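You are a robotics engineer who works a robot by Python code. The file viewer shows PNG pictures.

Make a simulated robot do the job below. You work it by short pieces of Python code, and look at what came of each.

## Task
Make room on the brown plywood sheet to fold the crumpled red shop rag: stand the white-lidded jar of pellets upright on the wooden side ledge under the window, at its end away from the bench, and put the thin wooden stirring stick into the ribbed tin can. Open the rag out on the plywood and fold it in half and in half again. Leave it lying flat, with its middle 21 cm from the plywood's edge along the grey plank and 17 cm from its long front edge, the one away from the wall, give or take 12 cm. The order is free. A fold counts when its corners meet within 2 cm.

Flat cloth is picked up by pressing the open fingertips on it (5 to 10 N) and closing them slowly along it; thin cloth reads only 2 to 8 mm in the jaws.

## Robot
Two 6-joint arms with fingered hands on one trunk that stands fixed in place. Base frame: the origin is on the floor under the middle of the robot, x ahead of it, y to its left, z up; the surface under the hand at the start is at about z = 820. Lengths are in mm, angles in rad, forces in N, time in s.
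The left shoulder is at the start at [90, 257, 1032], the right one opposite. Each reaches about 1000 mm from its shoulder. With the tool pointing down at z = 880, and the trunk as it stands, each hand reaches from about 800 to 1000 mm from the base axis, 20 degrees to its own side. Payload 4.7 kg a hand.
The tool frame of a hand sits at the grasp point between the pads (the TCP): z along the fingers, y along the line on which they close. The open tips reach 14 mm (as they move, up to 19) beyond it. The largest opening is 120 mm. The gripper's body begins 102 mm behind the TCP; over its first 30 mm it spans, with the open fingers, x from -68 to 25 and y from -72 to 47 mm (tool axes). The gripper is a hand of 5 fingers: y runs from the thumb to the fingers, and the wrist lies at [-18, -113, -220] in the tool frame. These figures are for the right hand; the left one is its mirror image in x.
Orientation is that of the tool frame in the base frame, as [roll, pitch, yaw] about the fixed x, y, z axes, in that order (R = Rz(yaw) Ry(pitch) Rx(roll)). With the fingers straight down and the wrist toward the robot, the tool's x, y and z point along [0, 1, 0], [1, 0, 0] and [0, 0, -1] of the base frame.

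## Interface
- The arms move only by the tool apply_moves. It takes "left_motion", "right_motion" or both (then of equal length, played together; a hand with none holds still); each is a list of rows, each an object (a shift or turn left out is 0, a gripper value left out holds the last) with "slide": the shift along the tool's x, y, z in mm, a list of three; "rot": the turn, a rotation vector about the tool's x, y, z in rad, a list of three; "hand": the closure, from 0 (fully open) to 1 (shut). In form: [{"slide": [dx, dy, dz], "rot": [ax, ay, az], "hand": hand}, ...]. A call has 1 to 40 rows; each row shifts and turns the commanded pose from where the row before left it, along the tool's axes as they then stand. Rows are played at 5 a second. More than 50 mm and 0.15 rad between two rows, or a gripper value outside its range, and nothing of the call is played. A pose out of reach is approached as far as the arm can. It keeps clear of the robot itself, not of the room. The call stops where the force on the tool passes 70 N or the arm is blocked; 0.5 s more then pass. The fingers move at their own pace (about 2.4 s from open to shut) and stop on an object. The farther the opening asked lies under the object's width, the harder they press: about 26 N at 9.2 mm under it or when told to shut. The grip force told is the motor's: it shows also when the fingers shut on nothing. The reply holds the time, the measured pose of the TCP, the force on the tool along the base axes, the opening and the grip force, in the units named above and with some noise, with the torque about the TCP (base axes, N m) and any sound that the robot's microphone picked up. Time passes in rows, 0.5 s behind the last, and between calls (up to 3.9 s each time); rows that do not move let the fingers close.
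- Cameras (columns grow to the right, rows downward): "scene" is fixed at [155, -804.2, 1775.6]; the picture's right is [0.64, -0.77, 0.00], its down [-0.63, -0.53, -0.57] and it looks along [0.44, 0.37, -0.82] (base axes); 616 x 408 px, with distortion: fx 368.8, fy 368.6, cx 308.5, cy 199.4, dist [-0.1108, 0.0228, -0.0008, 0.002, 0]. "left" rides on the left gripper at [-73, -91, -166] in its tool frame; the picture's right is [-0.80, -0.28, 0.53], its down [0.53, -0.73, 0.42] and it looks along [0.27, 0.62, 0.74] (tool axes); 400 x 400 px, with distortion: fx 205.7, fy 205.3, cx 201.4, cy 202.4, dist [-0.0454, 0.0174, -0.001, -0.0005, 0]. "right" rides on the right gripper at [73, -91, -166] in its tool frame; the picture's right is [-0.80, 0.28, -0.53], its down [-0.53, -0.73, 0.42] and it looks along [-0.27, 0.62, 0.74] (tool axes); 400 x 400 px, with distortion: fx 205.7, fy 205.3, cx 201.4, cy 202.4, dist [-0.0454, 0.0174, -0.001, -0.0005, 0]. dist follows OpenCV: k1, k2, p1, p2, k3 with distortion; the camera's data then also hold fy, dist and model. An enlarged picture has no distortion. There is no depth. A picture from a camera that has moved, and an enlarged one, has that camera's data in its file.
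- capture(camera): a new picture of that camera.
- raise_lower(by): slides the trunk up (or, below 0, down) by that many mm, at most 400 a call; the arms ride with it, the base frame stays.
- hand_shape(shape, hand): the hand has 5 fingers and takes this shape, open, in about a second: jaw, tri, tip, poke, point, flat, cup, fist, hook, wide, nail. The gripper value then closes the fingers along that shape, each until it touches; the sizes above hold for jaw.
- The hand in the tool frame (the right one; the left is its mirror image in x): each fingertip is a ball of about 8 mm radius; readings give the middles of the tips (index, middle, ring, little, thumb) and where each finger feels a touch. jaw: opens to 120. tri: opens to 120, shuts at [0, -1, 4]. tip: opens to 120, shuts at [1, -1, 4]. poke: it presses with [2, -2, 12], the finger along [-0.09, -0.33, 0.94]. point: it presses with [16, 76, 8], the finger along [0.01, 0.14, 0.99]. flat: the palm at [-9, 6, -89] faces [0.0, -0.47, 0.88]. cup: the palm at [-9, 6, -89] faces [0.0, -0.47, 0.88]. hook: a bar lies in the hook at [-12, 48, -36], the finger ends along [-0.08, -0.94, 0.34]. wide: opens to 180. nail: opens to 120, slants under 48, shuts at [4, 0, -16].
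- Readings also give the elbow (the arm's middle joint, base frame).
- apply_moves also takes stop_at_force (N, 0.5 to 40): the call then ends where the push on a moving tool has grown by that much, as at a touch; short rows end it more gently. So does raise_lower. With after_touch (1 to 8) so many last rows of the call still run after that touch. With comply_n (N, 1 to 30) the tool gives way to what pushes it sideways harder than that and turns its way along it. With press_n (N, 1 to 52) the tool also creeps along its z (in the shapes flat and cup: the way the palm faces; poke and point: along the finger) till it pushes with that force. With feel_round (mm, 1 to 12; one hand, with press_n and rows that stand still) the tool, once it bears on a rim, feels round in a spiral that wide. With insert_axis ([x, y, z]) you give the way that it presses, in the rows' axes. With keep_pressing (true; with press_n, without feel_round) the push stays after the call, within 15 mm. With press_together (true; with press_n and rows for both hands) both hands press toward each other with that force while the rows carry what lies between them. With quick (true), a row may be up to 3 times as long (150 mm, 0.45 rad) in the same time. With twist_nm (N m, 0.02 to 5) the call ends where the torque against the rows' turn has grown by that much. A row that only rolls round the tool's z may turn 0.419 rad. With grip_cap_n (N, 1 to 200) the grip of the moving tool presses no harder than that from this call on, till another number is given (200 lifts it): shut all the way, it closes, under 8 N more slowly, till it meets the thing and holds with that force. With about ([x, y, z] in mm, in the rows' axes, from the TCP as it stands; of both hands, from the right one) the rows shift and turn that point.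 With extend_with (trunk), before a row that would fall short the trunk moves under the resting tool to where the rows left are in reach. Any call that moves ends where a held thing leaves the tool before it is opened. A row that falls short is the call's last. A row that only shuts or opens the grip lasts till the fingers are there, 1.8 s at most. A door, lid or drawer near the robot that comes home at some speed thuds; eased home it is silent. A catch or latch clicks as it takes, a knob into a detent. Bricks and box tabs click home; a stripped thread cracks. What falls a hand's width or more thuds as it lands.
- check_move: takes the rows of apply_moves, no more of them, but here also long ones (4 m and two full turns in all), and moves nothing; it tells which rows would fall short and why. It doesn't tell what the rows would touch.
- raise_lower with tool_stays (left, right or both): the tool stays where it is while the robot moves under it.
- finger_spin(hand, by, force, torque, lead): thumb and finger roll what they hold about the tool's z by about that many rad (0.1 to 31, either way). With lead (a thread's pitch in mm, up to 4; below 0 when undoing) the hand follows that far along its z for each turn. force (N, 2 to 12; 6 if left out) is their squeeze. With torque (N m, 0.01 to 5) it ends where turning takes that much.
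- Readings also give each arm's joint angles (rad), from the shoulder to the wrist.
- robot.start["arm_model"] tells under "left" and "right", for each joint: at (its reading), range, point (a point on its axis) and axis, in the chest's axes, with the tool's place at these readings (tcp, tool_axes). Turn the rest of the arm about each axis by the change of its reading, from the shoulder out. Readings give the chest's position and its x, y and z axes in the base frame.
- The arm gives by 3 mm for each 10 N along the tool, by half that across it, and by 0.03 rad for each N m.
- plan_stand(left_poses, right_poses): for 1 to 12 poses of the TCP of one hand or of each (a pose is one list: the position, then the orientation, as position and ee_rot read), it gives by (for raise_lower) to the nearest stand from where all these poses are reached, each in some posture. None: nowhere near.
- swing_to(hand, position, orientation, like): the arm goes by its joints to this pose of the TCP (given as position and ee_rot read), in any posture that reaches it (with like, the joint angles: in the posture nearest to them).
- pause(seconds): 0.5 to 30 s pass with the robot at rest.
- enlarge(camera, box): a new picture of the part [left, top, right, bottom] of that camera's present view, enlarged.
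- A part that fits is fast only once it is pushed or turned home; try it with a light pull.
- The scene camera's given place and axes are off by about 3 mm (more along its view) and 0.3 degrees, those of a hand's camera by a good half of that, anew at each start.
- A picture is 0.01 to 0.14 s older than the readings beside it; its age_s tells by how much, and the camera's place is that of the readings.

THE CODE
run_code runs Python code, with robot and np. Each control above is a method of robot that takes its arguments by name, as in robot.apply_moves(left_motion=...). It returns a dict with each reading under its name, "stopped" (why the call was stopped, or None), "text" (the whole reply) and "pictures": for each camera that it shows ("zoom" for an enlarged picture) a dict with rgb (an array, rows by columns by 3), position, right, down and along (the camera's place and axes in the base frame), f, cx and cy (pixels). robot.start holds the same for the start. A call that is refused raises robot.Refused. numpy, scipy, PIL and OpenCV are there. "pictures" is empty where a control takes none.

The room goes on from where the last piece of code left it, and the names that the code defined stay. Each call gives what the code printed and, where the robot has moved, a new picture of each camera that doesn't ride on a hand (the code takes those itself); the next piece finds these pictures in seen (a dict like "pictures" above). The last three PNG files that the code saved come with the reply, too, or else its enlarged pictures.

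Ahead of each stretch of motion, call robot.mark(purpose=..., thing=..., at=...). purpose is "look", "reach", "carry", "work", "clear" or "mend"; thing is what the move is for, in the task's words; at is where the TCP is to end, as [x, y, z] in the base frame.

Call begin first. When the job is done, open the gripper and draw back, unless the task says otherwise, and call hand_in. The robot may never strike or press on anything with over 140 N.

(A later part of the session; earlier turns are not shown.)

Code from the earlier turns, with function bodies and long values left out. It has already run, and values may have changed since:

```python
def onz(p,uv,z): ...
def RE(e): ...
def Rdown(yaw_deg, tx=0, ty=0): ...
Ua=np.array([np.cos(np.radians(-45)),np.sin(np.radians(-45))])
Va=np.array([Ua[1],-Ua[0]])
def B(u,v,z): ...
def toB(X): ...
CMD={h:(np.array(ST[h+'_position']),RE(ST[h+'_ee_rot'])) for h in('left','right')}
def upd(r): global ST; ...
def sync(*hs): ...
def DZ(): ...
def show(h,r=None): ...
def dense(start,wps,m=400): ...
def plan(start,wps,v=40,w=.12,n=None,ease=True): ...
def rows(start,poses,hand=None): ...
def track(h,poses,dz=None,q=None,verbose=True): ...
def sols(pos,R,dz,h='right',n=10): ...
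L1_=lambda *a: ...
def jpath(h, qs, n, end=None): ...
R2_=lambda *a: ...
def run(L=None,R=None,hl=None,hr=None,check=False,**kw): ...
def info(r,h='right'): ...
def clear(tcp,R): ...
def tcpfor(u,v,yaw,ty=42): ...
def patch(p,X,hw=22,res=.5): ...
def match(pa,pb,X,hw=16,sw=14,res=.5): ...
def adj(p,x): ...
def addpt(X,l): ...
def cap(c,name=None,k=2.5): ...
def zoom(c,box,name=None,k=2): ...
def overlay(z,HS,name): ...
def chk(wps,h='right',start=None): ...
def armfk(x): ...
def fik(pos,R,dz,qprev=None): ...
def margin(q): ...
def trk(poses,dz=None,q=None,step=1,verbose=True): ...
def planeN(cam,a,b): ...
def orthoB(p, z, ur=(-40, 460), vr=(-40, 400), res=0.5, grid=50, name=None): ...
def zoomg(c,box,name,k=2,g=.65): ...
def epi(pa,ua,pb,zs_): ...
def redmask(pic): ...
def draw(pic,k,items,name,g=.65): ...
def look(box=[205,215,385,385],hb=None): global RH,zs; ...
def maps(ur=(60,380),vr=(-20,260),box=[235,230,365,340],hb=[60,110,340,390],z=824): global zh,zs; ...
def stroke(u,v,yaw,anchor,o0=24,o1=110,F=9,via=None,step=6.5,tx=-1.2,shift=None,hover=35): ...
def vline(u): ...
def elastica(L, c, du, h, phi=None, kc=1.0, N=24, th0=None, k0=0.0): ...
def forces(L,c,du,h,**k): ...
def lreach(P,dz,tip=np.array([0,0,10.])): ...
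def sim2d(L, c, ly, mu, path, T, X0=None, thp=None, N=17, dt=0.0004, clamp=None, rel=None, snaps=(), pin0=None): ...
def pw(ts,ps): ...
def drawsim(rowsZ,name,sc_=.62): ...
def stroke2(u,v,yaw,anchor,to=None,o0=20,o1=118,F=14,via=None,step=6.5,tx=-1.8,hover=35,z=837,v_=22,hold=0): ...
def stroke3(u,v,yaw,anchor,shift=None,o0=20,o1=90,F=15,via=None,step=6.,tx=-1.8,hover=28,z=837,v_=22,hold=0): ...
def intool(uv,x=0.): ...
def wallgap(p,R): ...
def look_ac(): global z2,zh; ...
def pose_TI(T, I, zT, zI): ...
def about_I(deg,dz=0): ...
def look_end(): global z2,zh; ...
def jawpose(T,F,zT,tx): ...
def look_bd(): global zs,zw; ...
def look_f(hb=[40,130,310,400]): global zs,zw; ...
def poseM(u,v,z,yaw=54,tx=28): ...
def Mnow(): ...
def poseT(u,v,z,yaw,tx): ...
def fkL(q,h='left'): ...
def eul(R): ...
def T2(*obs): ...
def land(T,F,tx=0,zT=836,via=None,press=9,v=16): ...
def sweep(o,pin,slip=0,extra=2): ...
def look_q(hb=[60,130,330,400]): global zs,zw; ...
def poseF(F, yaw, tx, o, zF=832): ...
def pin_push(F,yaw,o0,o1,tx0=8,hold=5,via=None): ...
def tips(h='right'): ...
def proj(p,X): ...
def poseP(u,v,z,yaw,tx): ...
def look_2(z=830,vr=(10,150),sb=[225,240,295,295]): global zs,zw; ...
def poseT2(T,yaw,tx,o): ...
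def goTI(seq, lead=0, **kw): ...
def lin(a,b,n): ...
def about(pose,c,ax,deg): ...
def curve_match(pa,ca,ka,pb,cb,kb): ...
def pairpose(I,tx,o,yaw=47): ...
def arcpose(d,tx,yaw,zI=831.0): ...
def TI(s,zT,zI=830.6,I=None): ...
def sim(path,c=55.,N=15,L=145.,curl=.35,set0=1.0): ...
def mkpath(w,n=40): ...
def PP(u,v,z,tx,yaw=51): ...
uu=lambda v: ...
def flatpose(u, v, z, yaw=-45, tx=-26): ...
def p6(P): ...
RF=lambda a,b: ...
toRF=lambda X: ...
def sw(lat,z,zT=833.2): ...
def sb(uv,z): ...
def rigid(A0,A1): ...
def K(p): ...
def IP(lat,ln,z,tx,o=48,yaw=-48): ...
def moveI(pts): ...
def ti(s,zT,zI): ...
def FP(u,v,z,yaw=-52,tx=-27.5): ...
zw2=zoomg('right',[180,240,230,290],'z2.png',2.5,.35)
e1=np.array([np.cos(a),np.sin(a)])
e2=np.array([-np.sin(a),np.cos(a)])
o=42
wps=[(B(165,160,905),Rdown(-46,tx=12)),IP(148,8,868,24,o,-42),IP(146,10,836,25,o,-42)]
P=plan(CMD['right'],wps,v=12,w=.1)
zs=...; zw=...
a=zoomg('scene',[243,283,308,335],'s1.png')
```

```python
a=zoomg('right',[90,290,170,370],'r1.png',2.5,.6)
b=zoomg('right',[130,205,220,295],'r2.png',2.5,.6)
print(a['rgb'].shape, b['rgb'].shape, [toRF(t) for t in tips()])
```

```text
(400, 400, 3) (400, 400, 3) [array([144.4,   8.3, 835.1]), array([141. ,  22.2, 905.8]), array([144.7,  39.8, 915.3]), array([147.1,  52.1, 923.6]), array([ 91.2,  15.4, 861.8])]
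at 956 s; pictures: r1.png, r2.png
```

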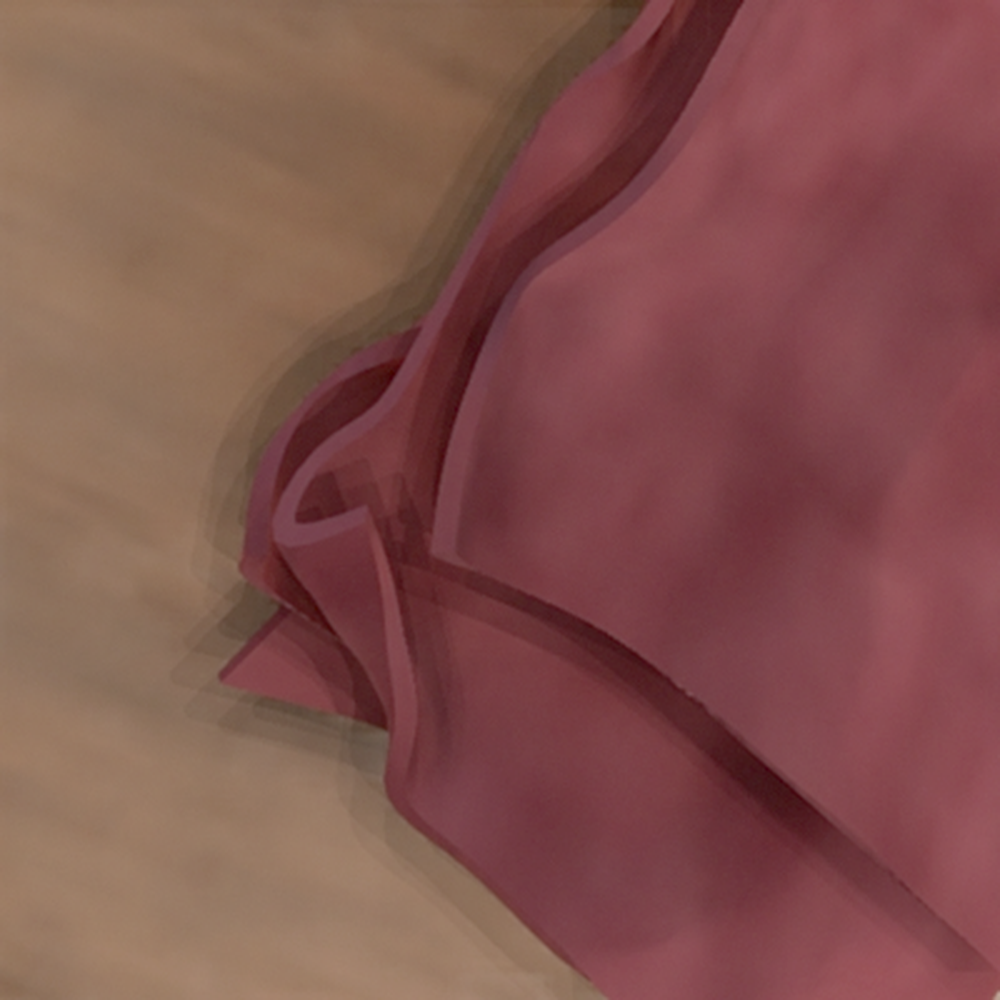

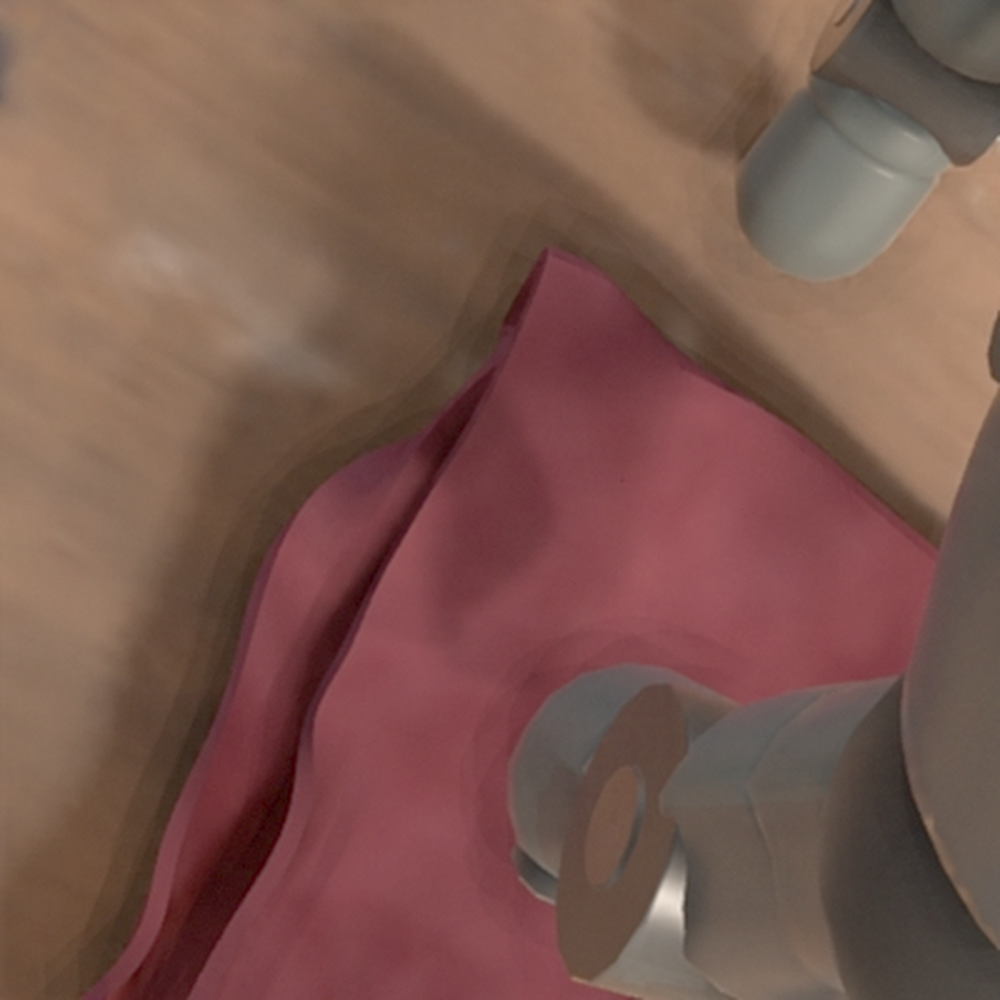

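```python
robot.mark(purpose='mend',thing='red shop rag',at=list(map(float,B(180,188,856))))
P=moveI([(138,9,832.5),(132,10,832),(127,11,833.5),(123,12,838),(119,13,842),(115,14,843),(111,15,842)])
r=run(R=P);info(r)
print([toRF(t) for t in tips()[[0,4]]])
a=zoomg('right',[100,190,260,350],'r1.png',2.5,.6)
s=zoomg('scene',[243,283,308,335],'s1.png')
```

```text
EXTRA {"right joints allow a turn about the tool's z of": [0.698, -2.443]}
right pos [ 353.4 -529.6  860.4] B [174.66 192.47 860.4 ] cmd-meas [ 0.47 -0.66 -0.9 ] rot err 0.001 F [0.6, -1.2, 0.2] open 41.4 grip 0.1 q [-0.24, 0.75, 0.0, 1.88, 0.57, -1.43, 0.88] dz 441 stopped None
['right_ft_torque: [-0.04, 0.0, 0.01]', 'right_fingertips: [[1.4, 29.0, 5.8], [-11.9, -5.2, -56.3], [-29.7, -7.6, -65.7], [-42.2, -10.1, -73.7], [0.0, -31.0, 4.2]]']
[array([110.3,  14.9, 843. ]), array([ 56.9,  22. , 869.6])]
at 957 s; pictures: scene, r1.png, s1.png
```

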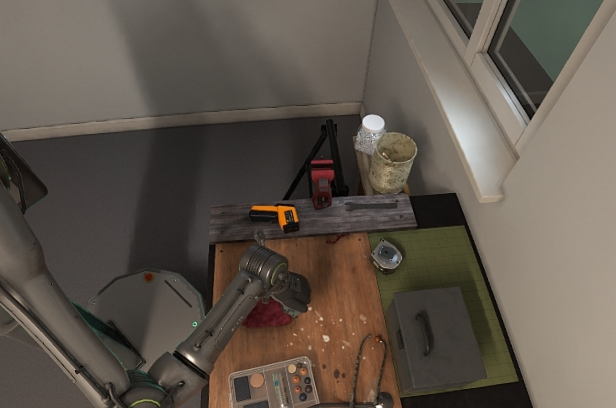

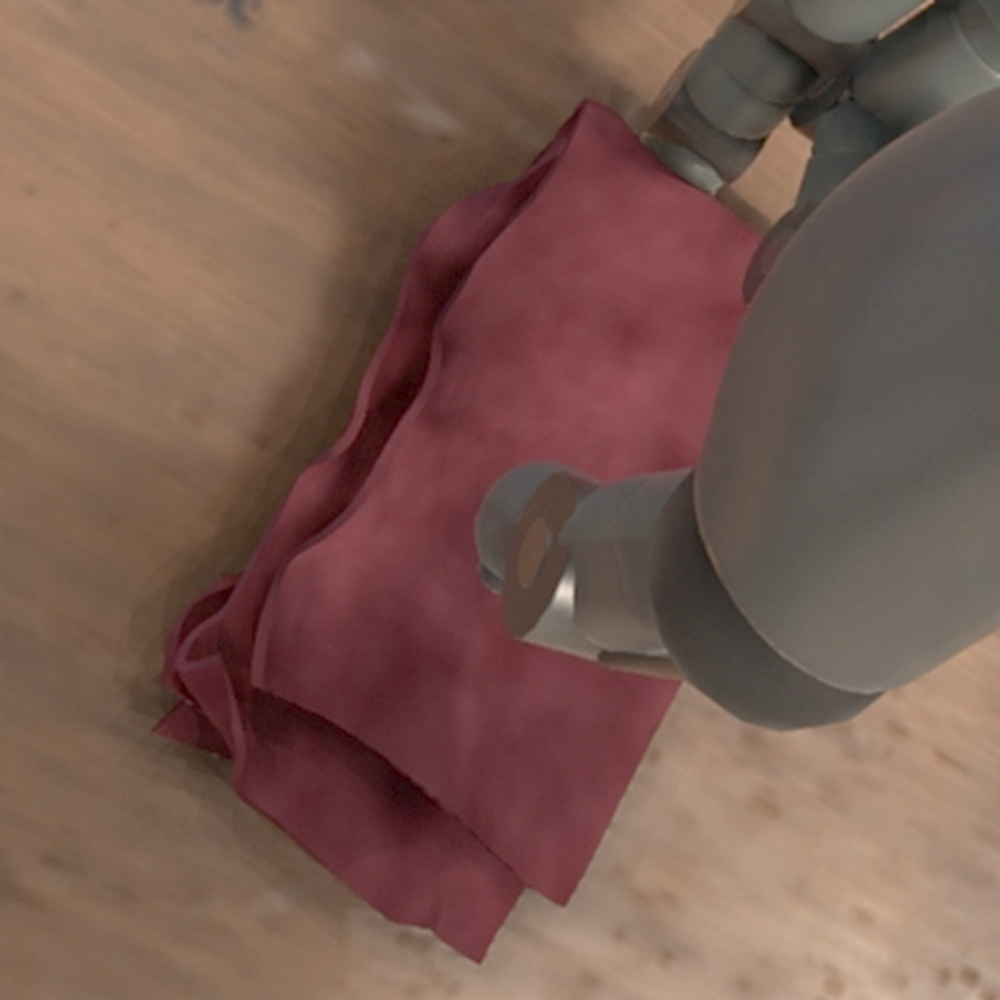

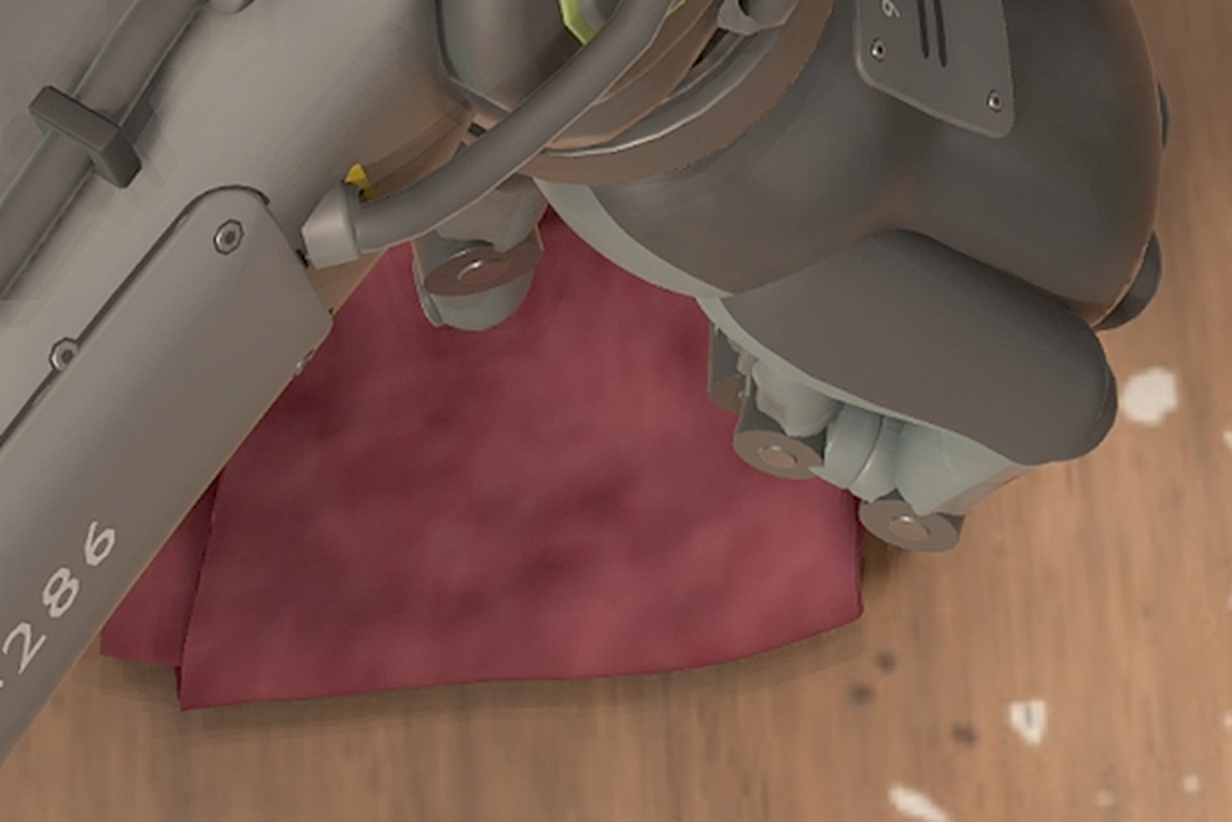

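```python
for n,uv,z in [('D',(152,733),828.9),('C',(253,685),845.9),('A',(219,655),844),('HR',(587,99),852),('Akink',(235,785),836),('crL',(567,905),835),('crI',(481,963),830)]:
    X=toB(onz(a,np.array(uv)/2.5,z));print(n,np.round(X,1),toRF(X))
print(T2((a,(567,905),2.5),(s,(182,708),2)),T2((a,(481,963),2.5),(s,(101,652),2)))
print(toB(onz(s,np.array((860,615))/2,835)),toB(onz(s,np.array((878,632))/2,835)))
b=zoomg('right',[160,190,230,260],'r2.png',2.5,.55)
```

```text
D [ 86.1 169.8 828.9] [ -2.9   0.9 828.9]
C [103.4 174.9 845.9] [ 14.6   5.1 845.9]
A [104.3 168.4 844. ] [ 15.2  -1.4 844. ]
HR [205.8 167.9 852. ] [116.4  -7.3 852. ]
Akink [ 87.2 183.9 836. ] [ -1.1  14.9 836. ]
crL [ 93.2 245.9 835. ] [  8.1  76.5 835. ]
crI [ 77.9 239.6 830. ] [ -7.5  71.  830. ]
(array([ 91.7, 248.7, 830.3]), [0.0, 0.0]) (array([ 78.4, 238.7, 831.5]), [0.1, 0.1])
[204.69 244.79 835.  ] [207.5  247.84 835.  ]
at 957 s; pictures: r2.png
```

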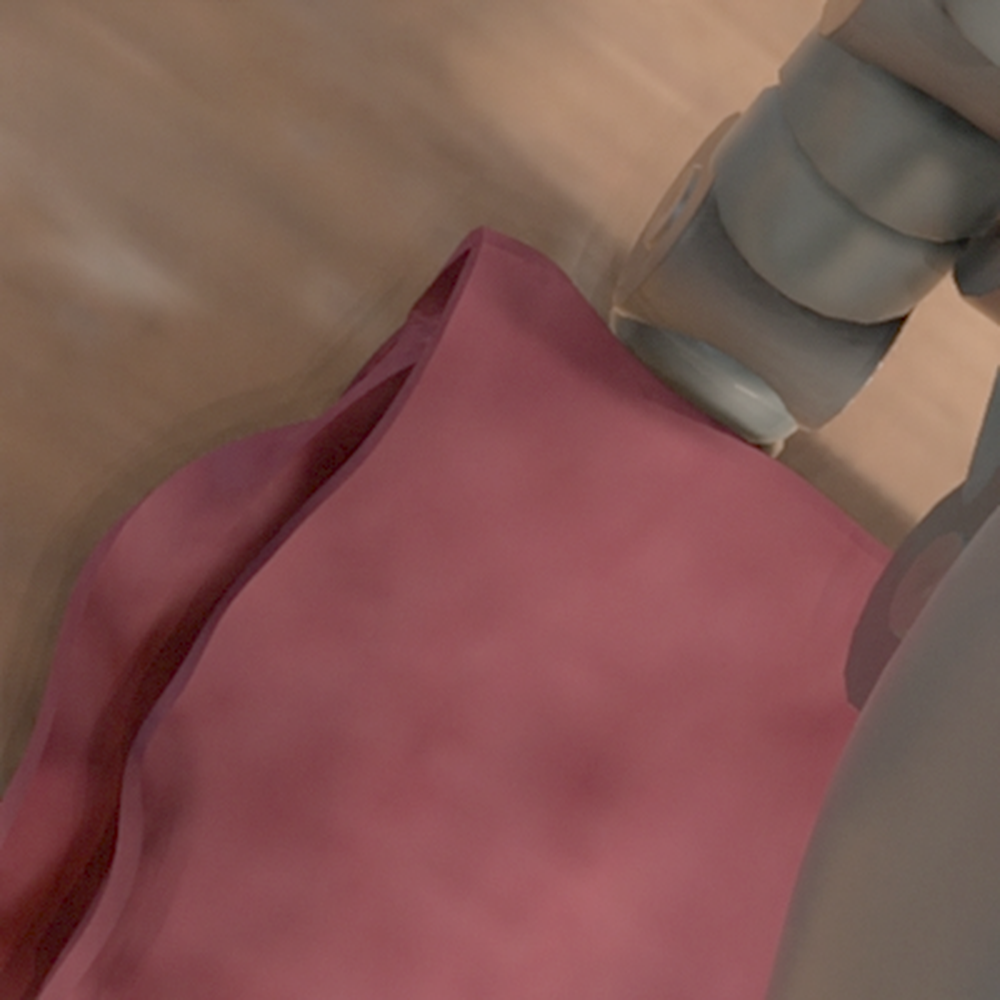

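```python
b=zoomg('right',[175,200,211,236],'r2.png',2.5,.5)
s2=zoomg('scene',[275,305,305,332],'s2.png',2,.6)
```

```text
at 957 s; pictures: r2.png, s2.png
```

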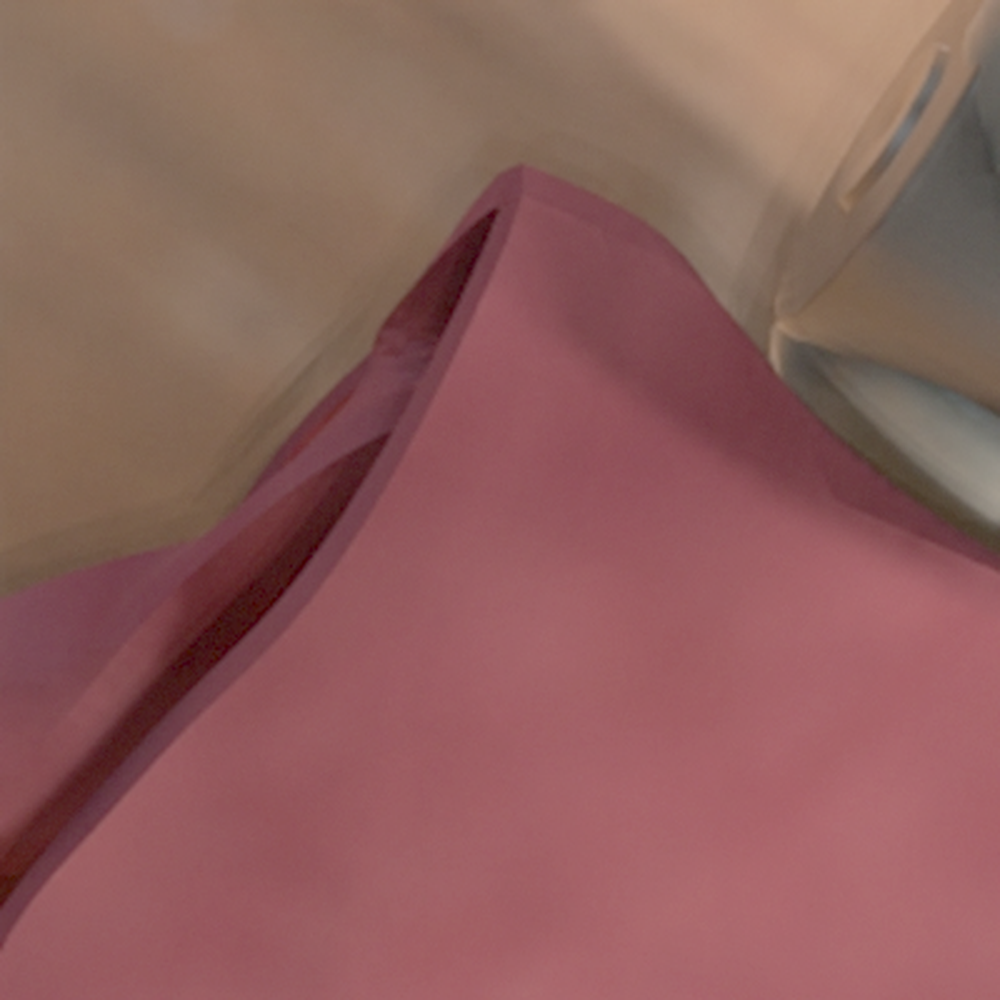

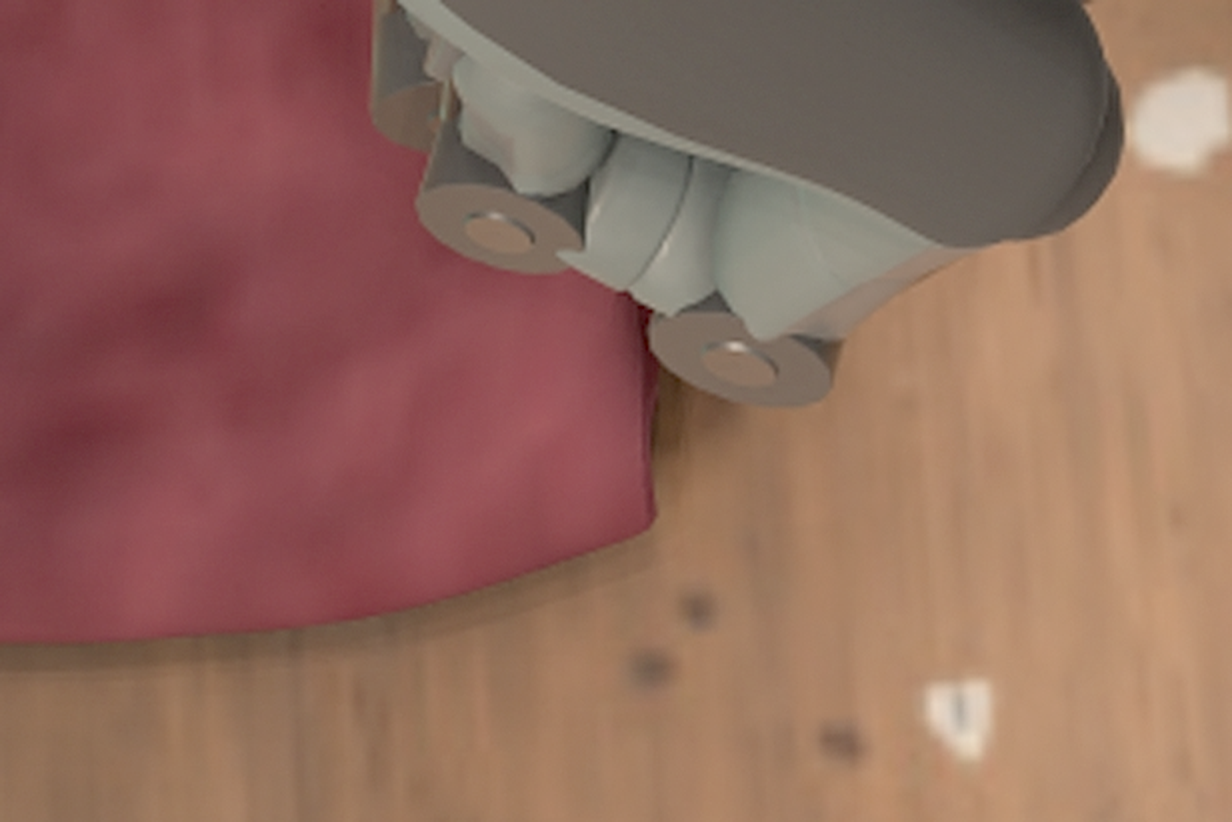

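```python
for uv in [(250,490),(310,410),(360,365)]:
    print([toRF(toB(onz(b,np.array(uv)/2.5,z))) for z in (826,832)])
print([toRF(toB(onz(s2,np.array(uv)/2,828))) for uv in [(655,400),(655,520)]])
P=moveI([(108,16,839),(107,17,835),(106.5,17,832),(106.5,17,830),(106.5,17,828.5)])
r=run(R=P);info(r)
print([toRF(t) for t in tips()[[0,4]]])
a=zoomg('right',[100,190,260,350],'r1.png',2.5,.6)
b=zoomg('right',[160,190,230,260],'r2.png',2.5,.55)
s=zoomg('scene',[243,283,308,335],'s1.png')
```

```text
[array([105.7,  -2.7, 826. ]), array([104.6,  -4.1, 832. ])]
[array([109.8,  -2.6, 826. ]), array([108.6,  -4. , 832. ])]
[array([112.6,  -2. , 826. ]), array([111.3,  -3.4, 832. ])]
[array([119.5,  56.3, 828. ]), array([119.5,  67.2, 828. ])]
EXTRA {"right joints allow a turn about the tool's z of": [0.873, -2.443]}
right pos [ 350.6 -528.   846.8] B [171.54 193.32 846.8 ] cmd-meas [-1.3  -0.18 -0.9 ] rot err 0.006 F [1.4, -0.6, 5.1] open 41.8 grip 0.1 q [-0.25, 0.73, 0.0, 1.86, 0.55, -1.4, 0.86] dz 440 stopped None
['right_ft_torque: [-0.06, -0.16, 0.02]', 'right_fingertips: [[0.6, 27.5, 3.3], [-11.9, -5.2, -56.3], [-29.7, -7.6, -65.7], [-42.2, -10.1, -73.7], [0.0, -31.0, 4.2]]']
[array([107. ,  16.7, 832.4]), array([ 53.8,  23.2, 855.9])]
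at 959 s; pictures: scene, r1.png, r2.png, s1.png
```

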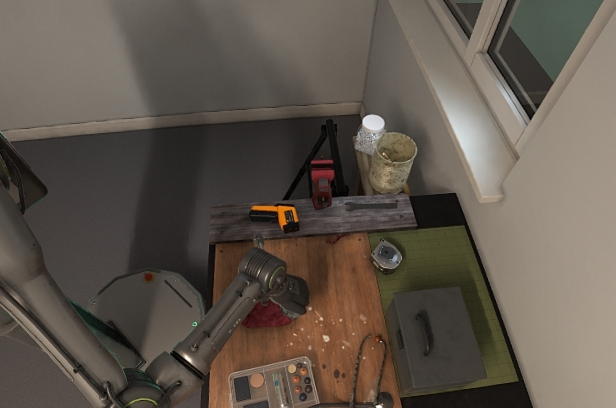

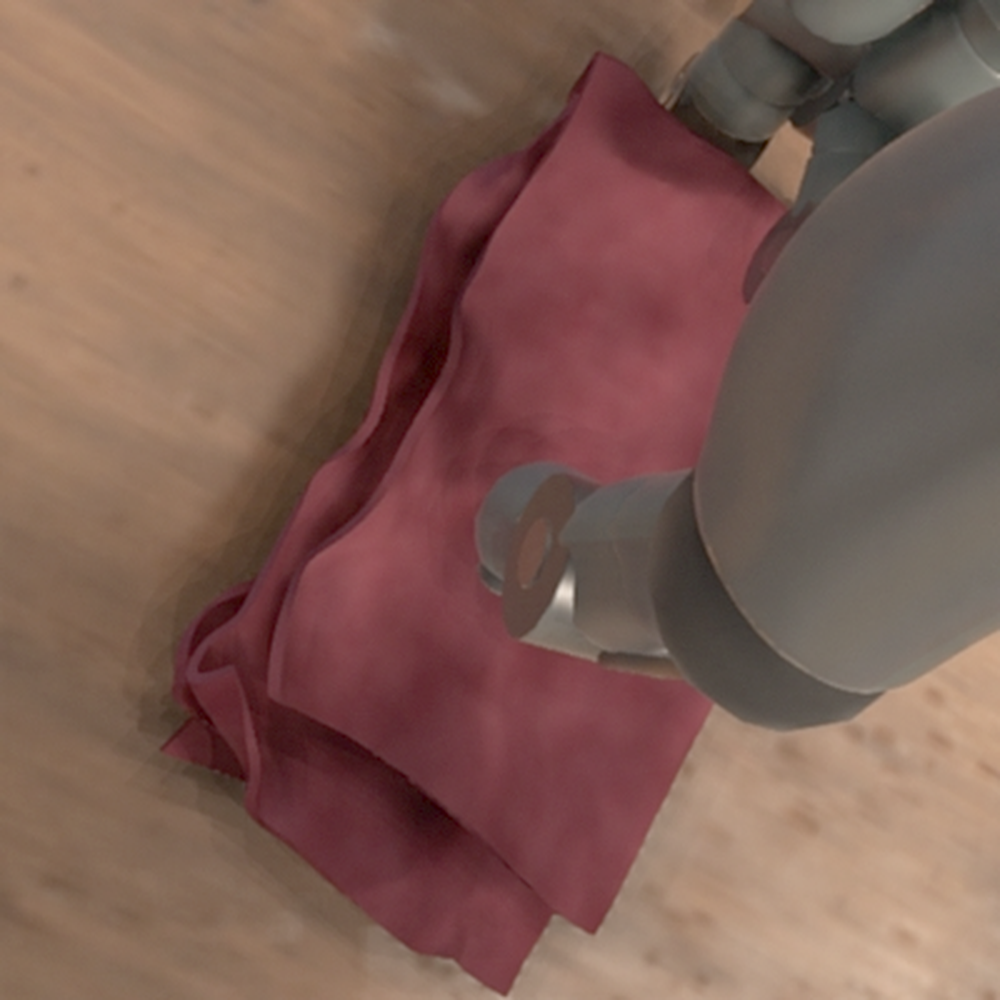

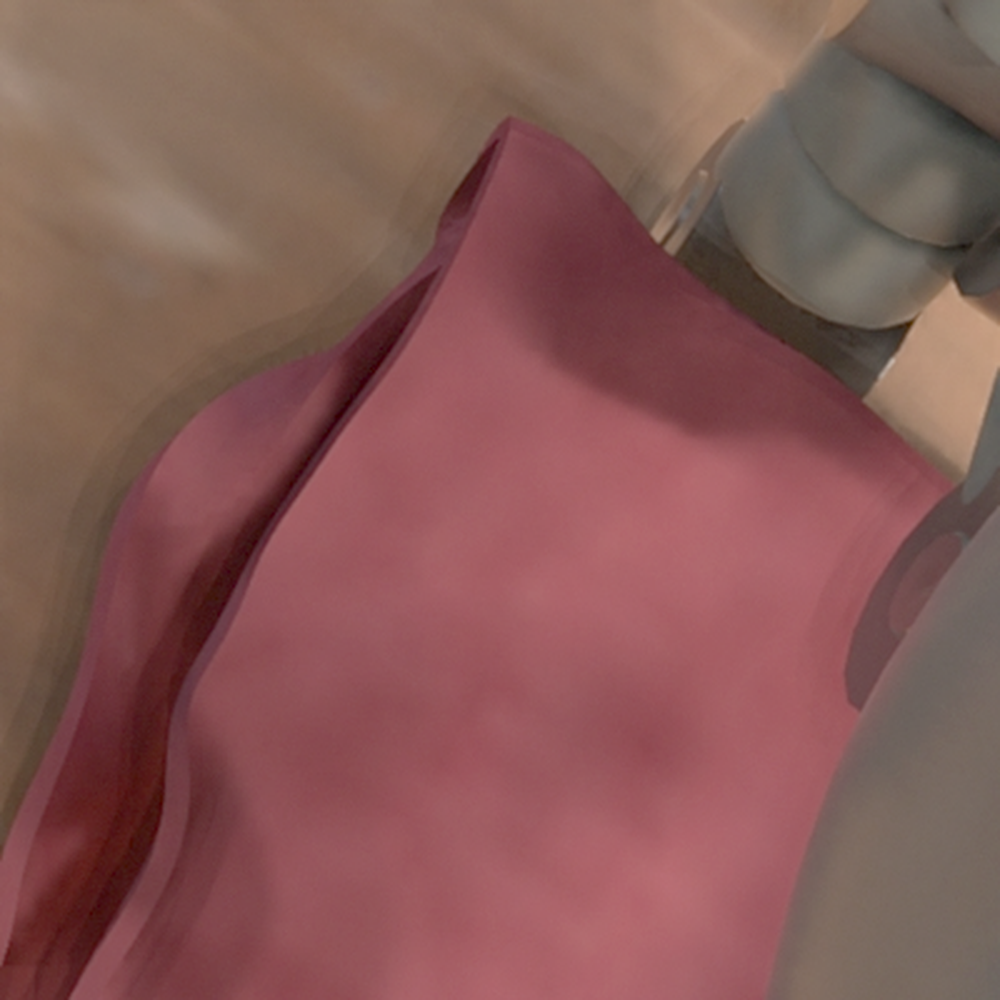

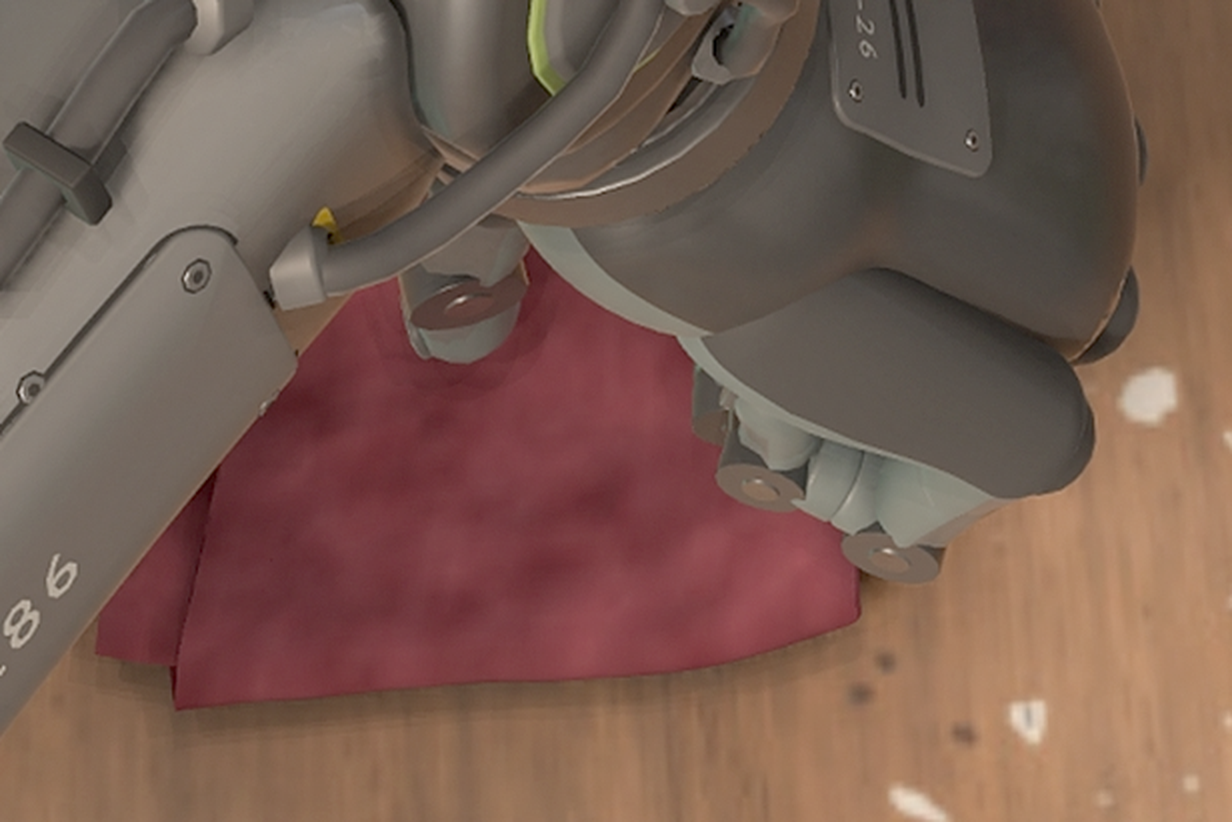

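```python
for n,uv,z in [('D',(161,748),828.9),('C',(269,695),845.9),('A',(236,666),844),('HR',(599,52),848)]:
    X=toB(onz(a,np.array(uv)/2.5,z));print(n,np.round(X,1),toRF(X))
t=tips();I=t[0][:2].copy()
dirT=(-80*e1+5*e2);dirT=dirT/np.linalg.norm(dirT)
keep=CMD['right']
seq=[ti(62.5,859,831),ti(67,860,830.5),ti(71,858,830.5),ti(74.5,849,830),ti(78,840,829.5),ti(81.5,835.5,829.5)]
P,H=goTI(seq);CMD['right']=keep
print([np.round(toB(p),1) for p,_ in P],np.round(H,1),[toRF(np.array(s_[0])) for s_ in seq])
print(np.round(toB(keep[0]),1))
run(R=P,hr=[1-h/120 for h in H],check=True)
```

```text
D [ 84.3 172.5 828.9] [ -4.6   3.6 828.9]
C [101.9 177.5 845.9] [ 13.2   7.7 845.9]
A [102.7 171.6 844. ] [ 13.7   1.8 844. ]
HR [206.7 166.5 848. ] [117.4  -8.8 848. ]
[array([170.5, 191.9, 847.6]), array([168.3, 191.9, 847.8]), array([165.5, 191.9, 847. ]), array([161.7, 192. , 842.5]), array([158.7, 192. , 837.9]), array([156.4, 192. , 835.8])] [44.5 49.  53.  56.5 60.  63.5] [array([ 51.3,  20.1, 859. ]), array([ 47. ,  20.4, 860. ]), array([ 41.7,  20.7, 858. ]), array([ 35.1,  21.1, 849. ]), array([ 29.9,  21.5, 840. ]), array([ 25.9,  21.7, 835.5])]
[170.8 194.4 845.9]
every row is in reach
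at 959 s; pictures: scene
```

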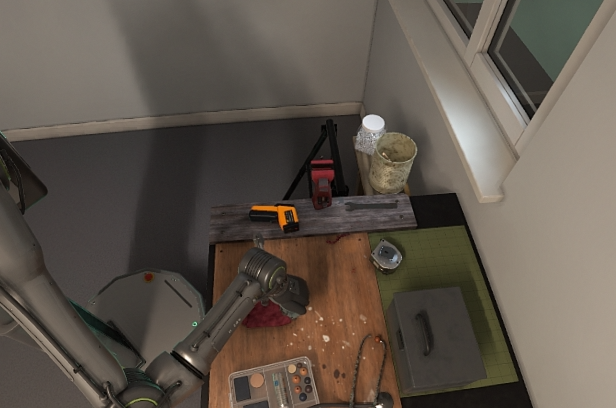

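```python
robot.mark(purpose='mend',thing='red shop rag',at=list(map(float,P[-1][0])))
P2=P+[P[-1]];H2=[41.8]+H
r=run(R=P2,hr=[1-h/120 for h in H2]);info(r)
print([toRF(t) for t in tips()[[0,4]]])
a=zoomg('right',[100,150,260,310],'r1.png',2.5,.6)
s=zoomg('scene',[243,283,308,335],'s1.png')
```

```text
EXTRA {"right joints allow a turn about the tool's z of": [1.047, -3.142]}
right pos [ 341.6 -516.   838. ] B [156.69 191.2  838.  ] cmd-meas [-0.75 -0.4  -2.25] rot err 0.005 F [-2.0, 1.2, 8.8] open 65.5 grip 3.4 q [-0.39, 0.54, 0.0, 2.01, 0.06, -1.23, 0.97] dz 441 stopped None
['right_ft_torque: [-0.26, -0.23, -0.02]', 'right_fingertips: [[0.2, 42.7, 4.7], [-11.9, -5.2, -56.3], [-29.7, -7.6, -65.7], [-42.2, -10.1, -73.7], [0.2, -40.2, 3.8]]']
[array([110.7,  16.2, 829.7]), array([ 28.3,  20.3, 837.6])]
at 961 s; pictures: scene, r1.png, s1.png
```

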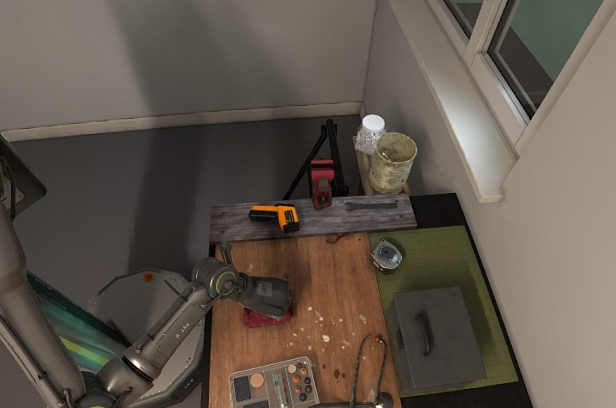

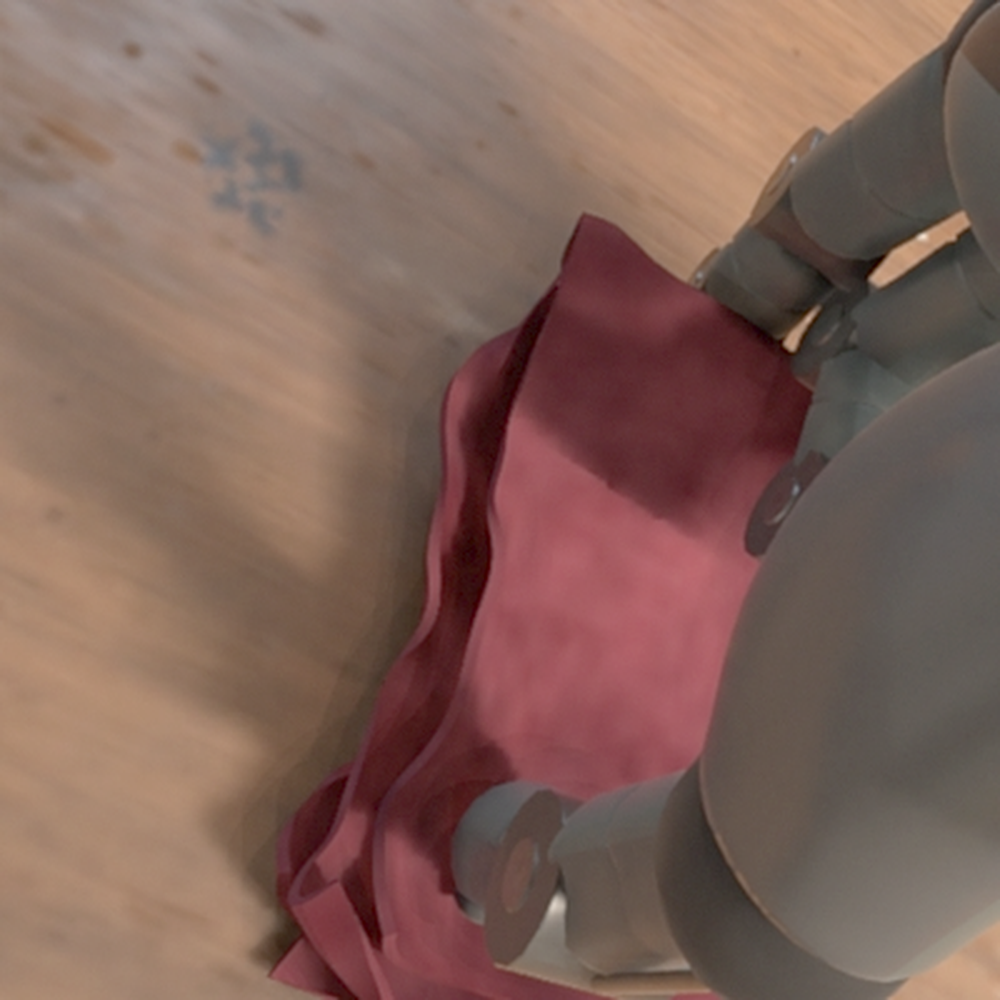

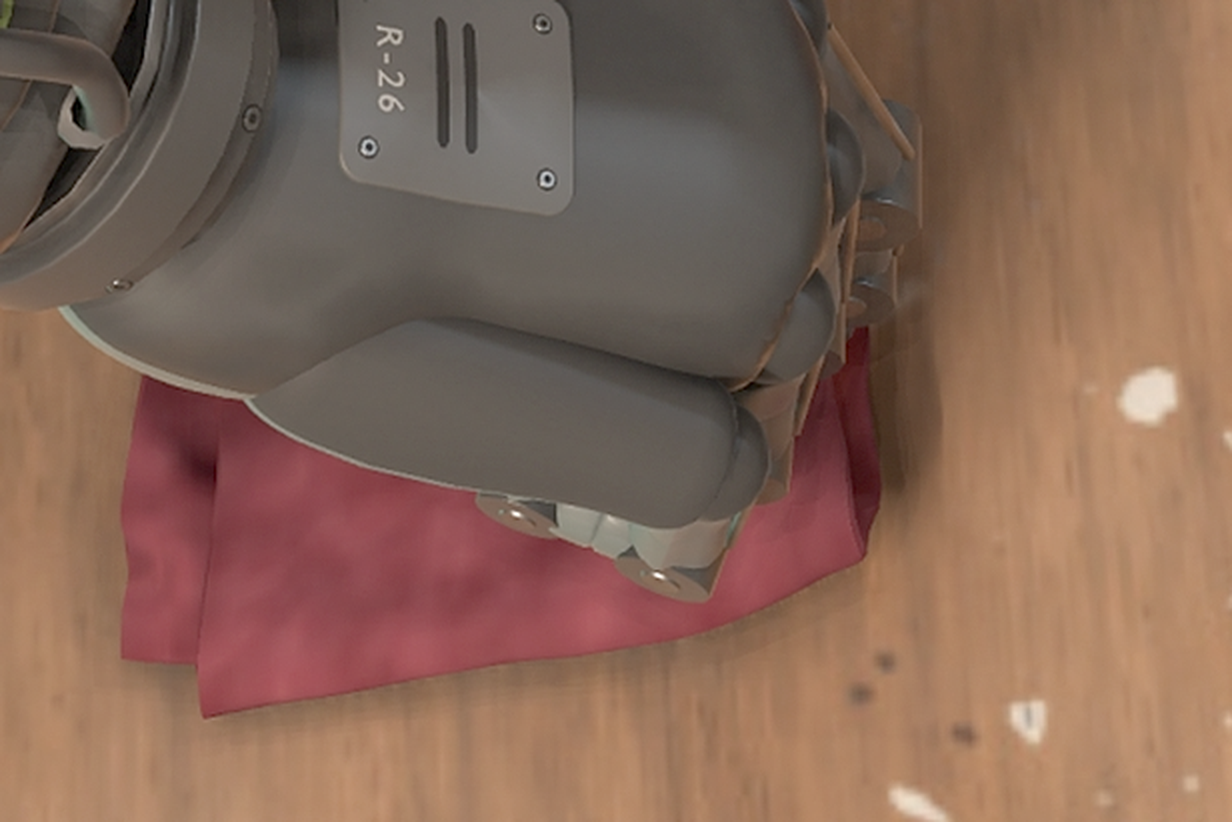

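```python
b=zoomg('right',[125,255,205,335],'r2.png',2.5,.6)
for n,uv,z in [('D',(270,976),828.9),('C',(381,945),845.9),('A',(338,882),844),('HR',(583,213),856)]:
    X=toB(onz(a,np.array(uv)/2.5,z));print(n,np.round(X,1),toRF(X))
```

```text
D [ 89.8 167.4 828.9] [  0.6  -1.7 828.9]
C [ 96.6 174.  845.9] [  7.7   4.5 845.9]
A [101.1 166.3 844. ] [ 11.9  -3.5 844. ]
HR [201.3 155.1 856. ] [111.3 -19.9 856. ]
at 961 s; pictures: r2.png
```

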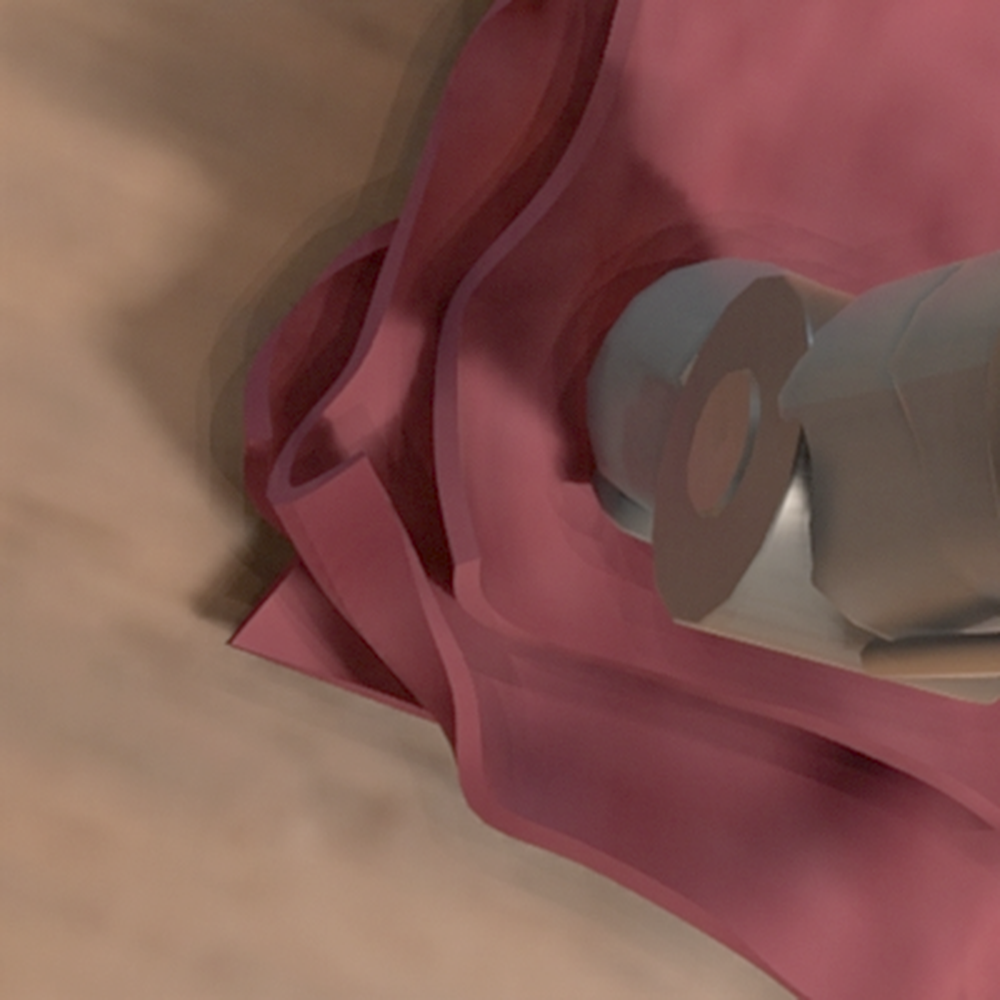

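```python
t=tips();T0=t[4][:2].copy();dI=t[0][:2]-T0;dI/=np.linalg.norm(dI)
def it(s,zT,zI,d=None):
    d=dI if d is None else d
    rh=np.sqrt(s**2-(zT-zI)**2);return ((*T0,zT),(*(T0+d*rh),zI))
keep=CMD['right']
seq=[it(83.5,835.5,833),it(88,835.5,834),it(94,835.5,834),it(100,835.5,834),it(106,835.5,835),it(111,835.5,838),it(111,835.5,850),it(111,835.5,861)]
P,H=goTI(seq);CMD['right']=keep
print([np.round(toB(p),1) for p,_ in P],np.round(H,1))
robot.mark(purpose='mend',thing='red shop rag',at=list(map(float,P[-1][0])))
H2=[65.5]+H[:-1]
r=run(R=P,hr=[1-h/120 for h in H2]);info(r)
print([toRF(t) for t in tips()[[0,4]]])
a=zoomg('right',[100,170,280,350],'r1.png',2.5,.6)
s=zoomg('scene',[243,283,308,335],'s1.png')
```

```text
[array([156.9, 191.2, 838.7]), array([159.1, 191.2, 839.2]), array([162.1, 191.2, 839.2]), array([165.1, 191.2, 839.2]), array([168.1, 191.2, 839.7]), array([170.5, 191.2, 841.2]), array([169.6, 191.2, 847.3]), array([168.2, 191.2, 852.8])] [65.5 70.  76.  82.  88.  93.  93.  93. ]
EXTRA {"right joints allow a turn about the tool's z of": [1.396, -3.316]}
right pos [ 351.6 -524.1  852.8] B [169.49 189.86 852.8 ] cmd-meas [-1.89 -0.05 -0.03] rot err 0.009 F [-0.8, -0.5, 1.0] open 94.9 grip 0.1 q [-0.47, 0.39, 0.0, 2.03, -0.36, -1.0, 1.05] dz 441 stopped None
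['right_ft_torque: [0.04, 0.04, 0.0]', 'right_fingertips: [[-0.1, 55.5, 4.3], [-11.9, -5.2, -56.3], [-29.7, -7.6, -65.7], [-44.8, -10.4, -73.2], [-0.1, -58.7, 2.4]]']
[array([136.3,  13.7, 861.7]), array([ 25. ,  19.6, 836.7])]
at 963 s; pictures: scene, r1.png, s1.png
```

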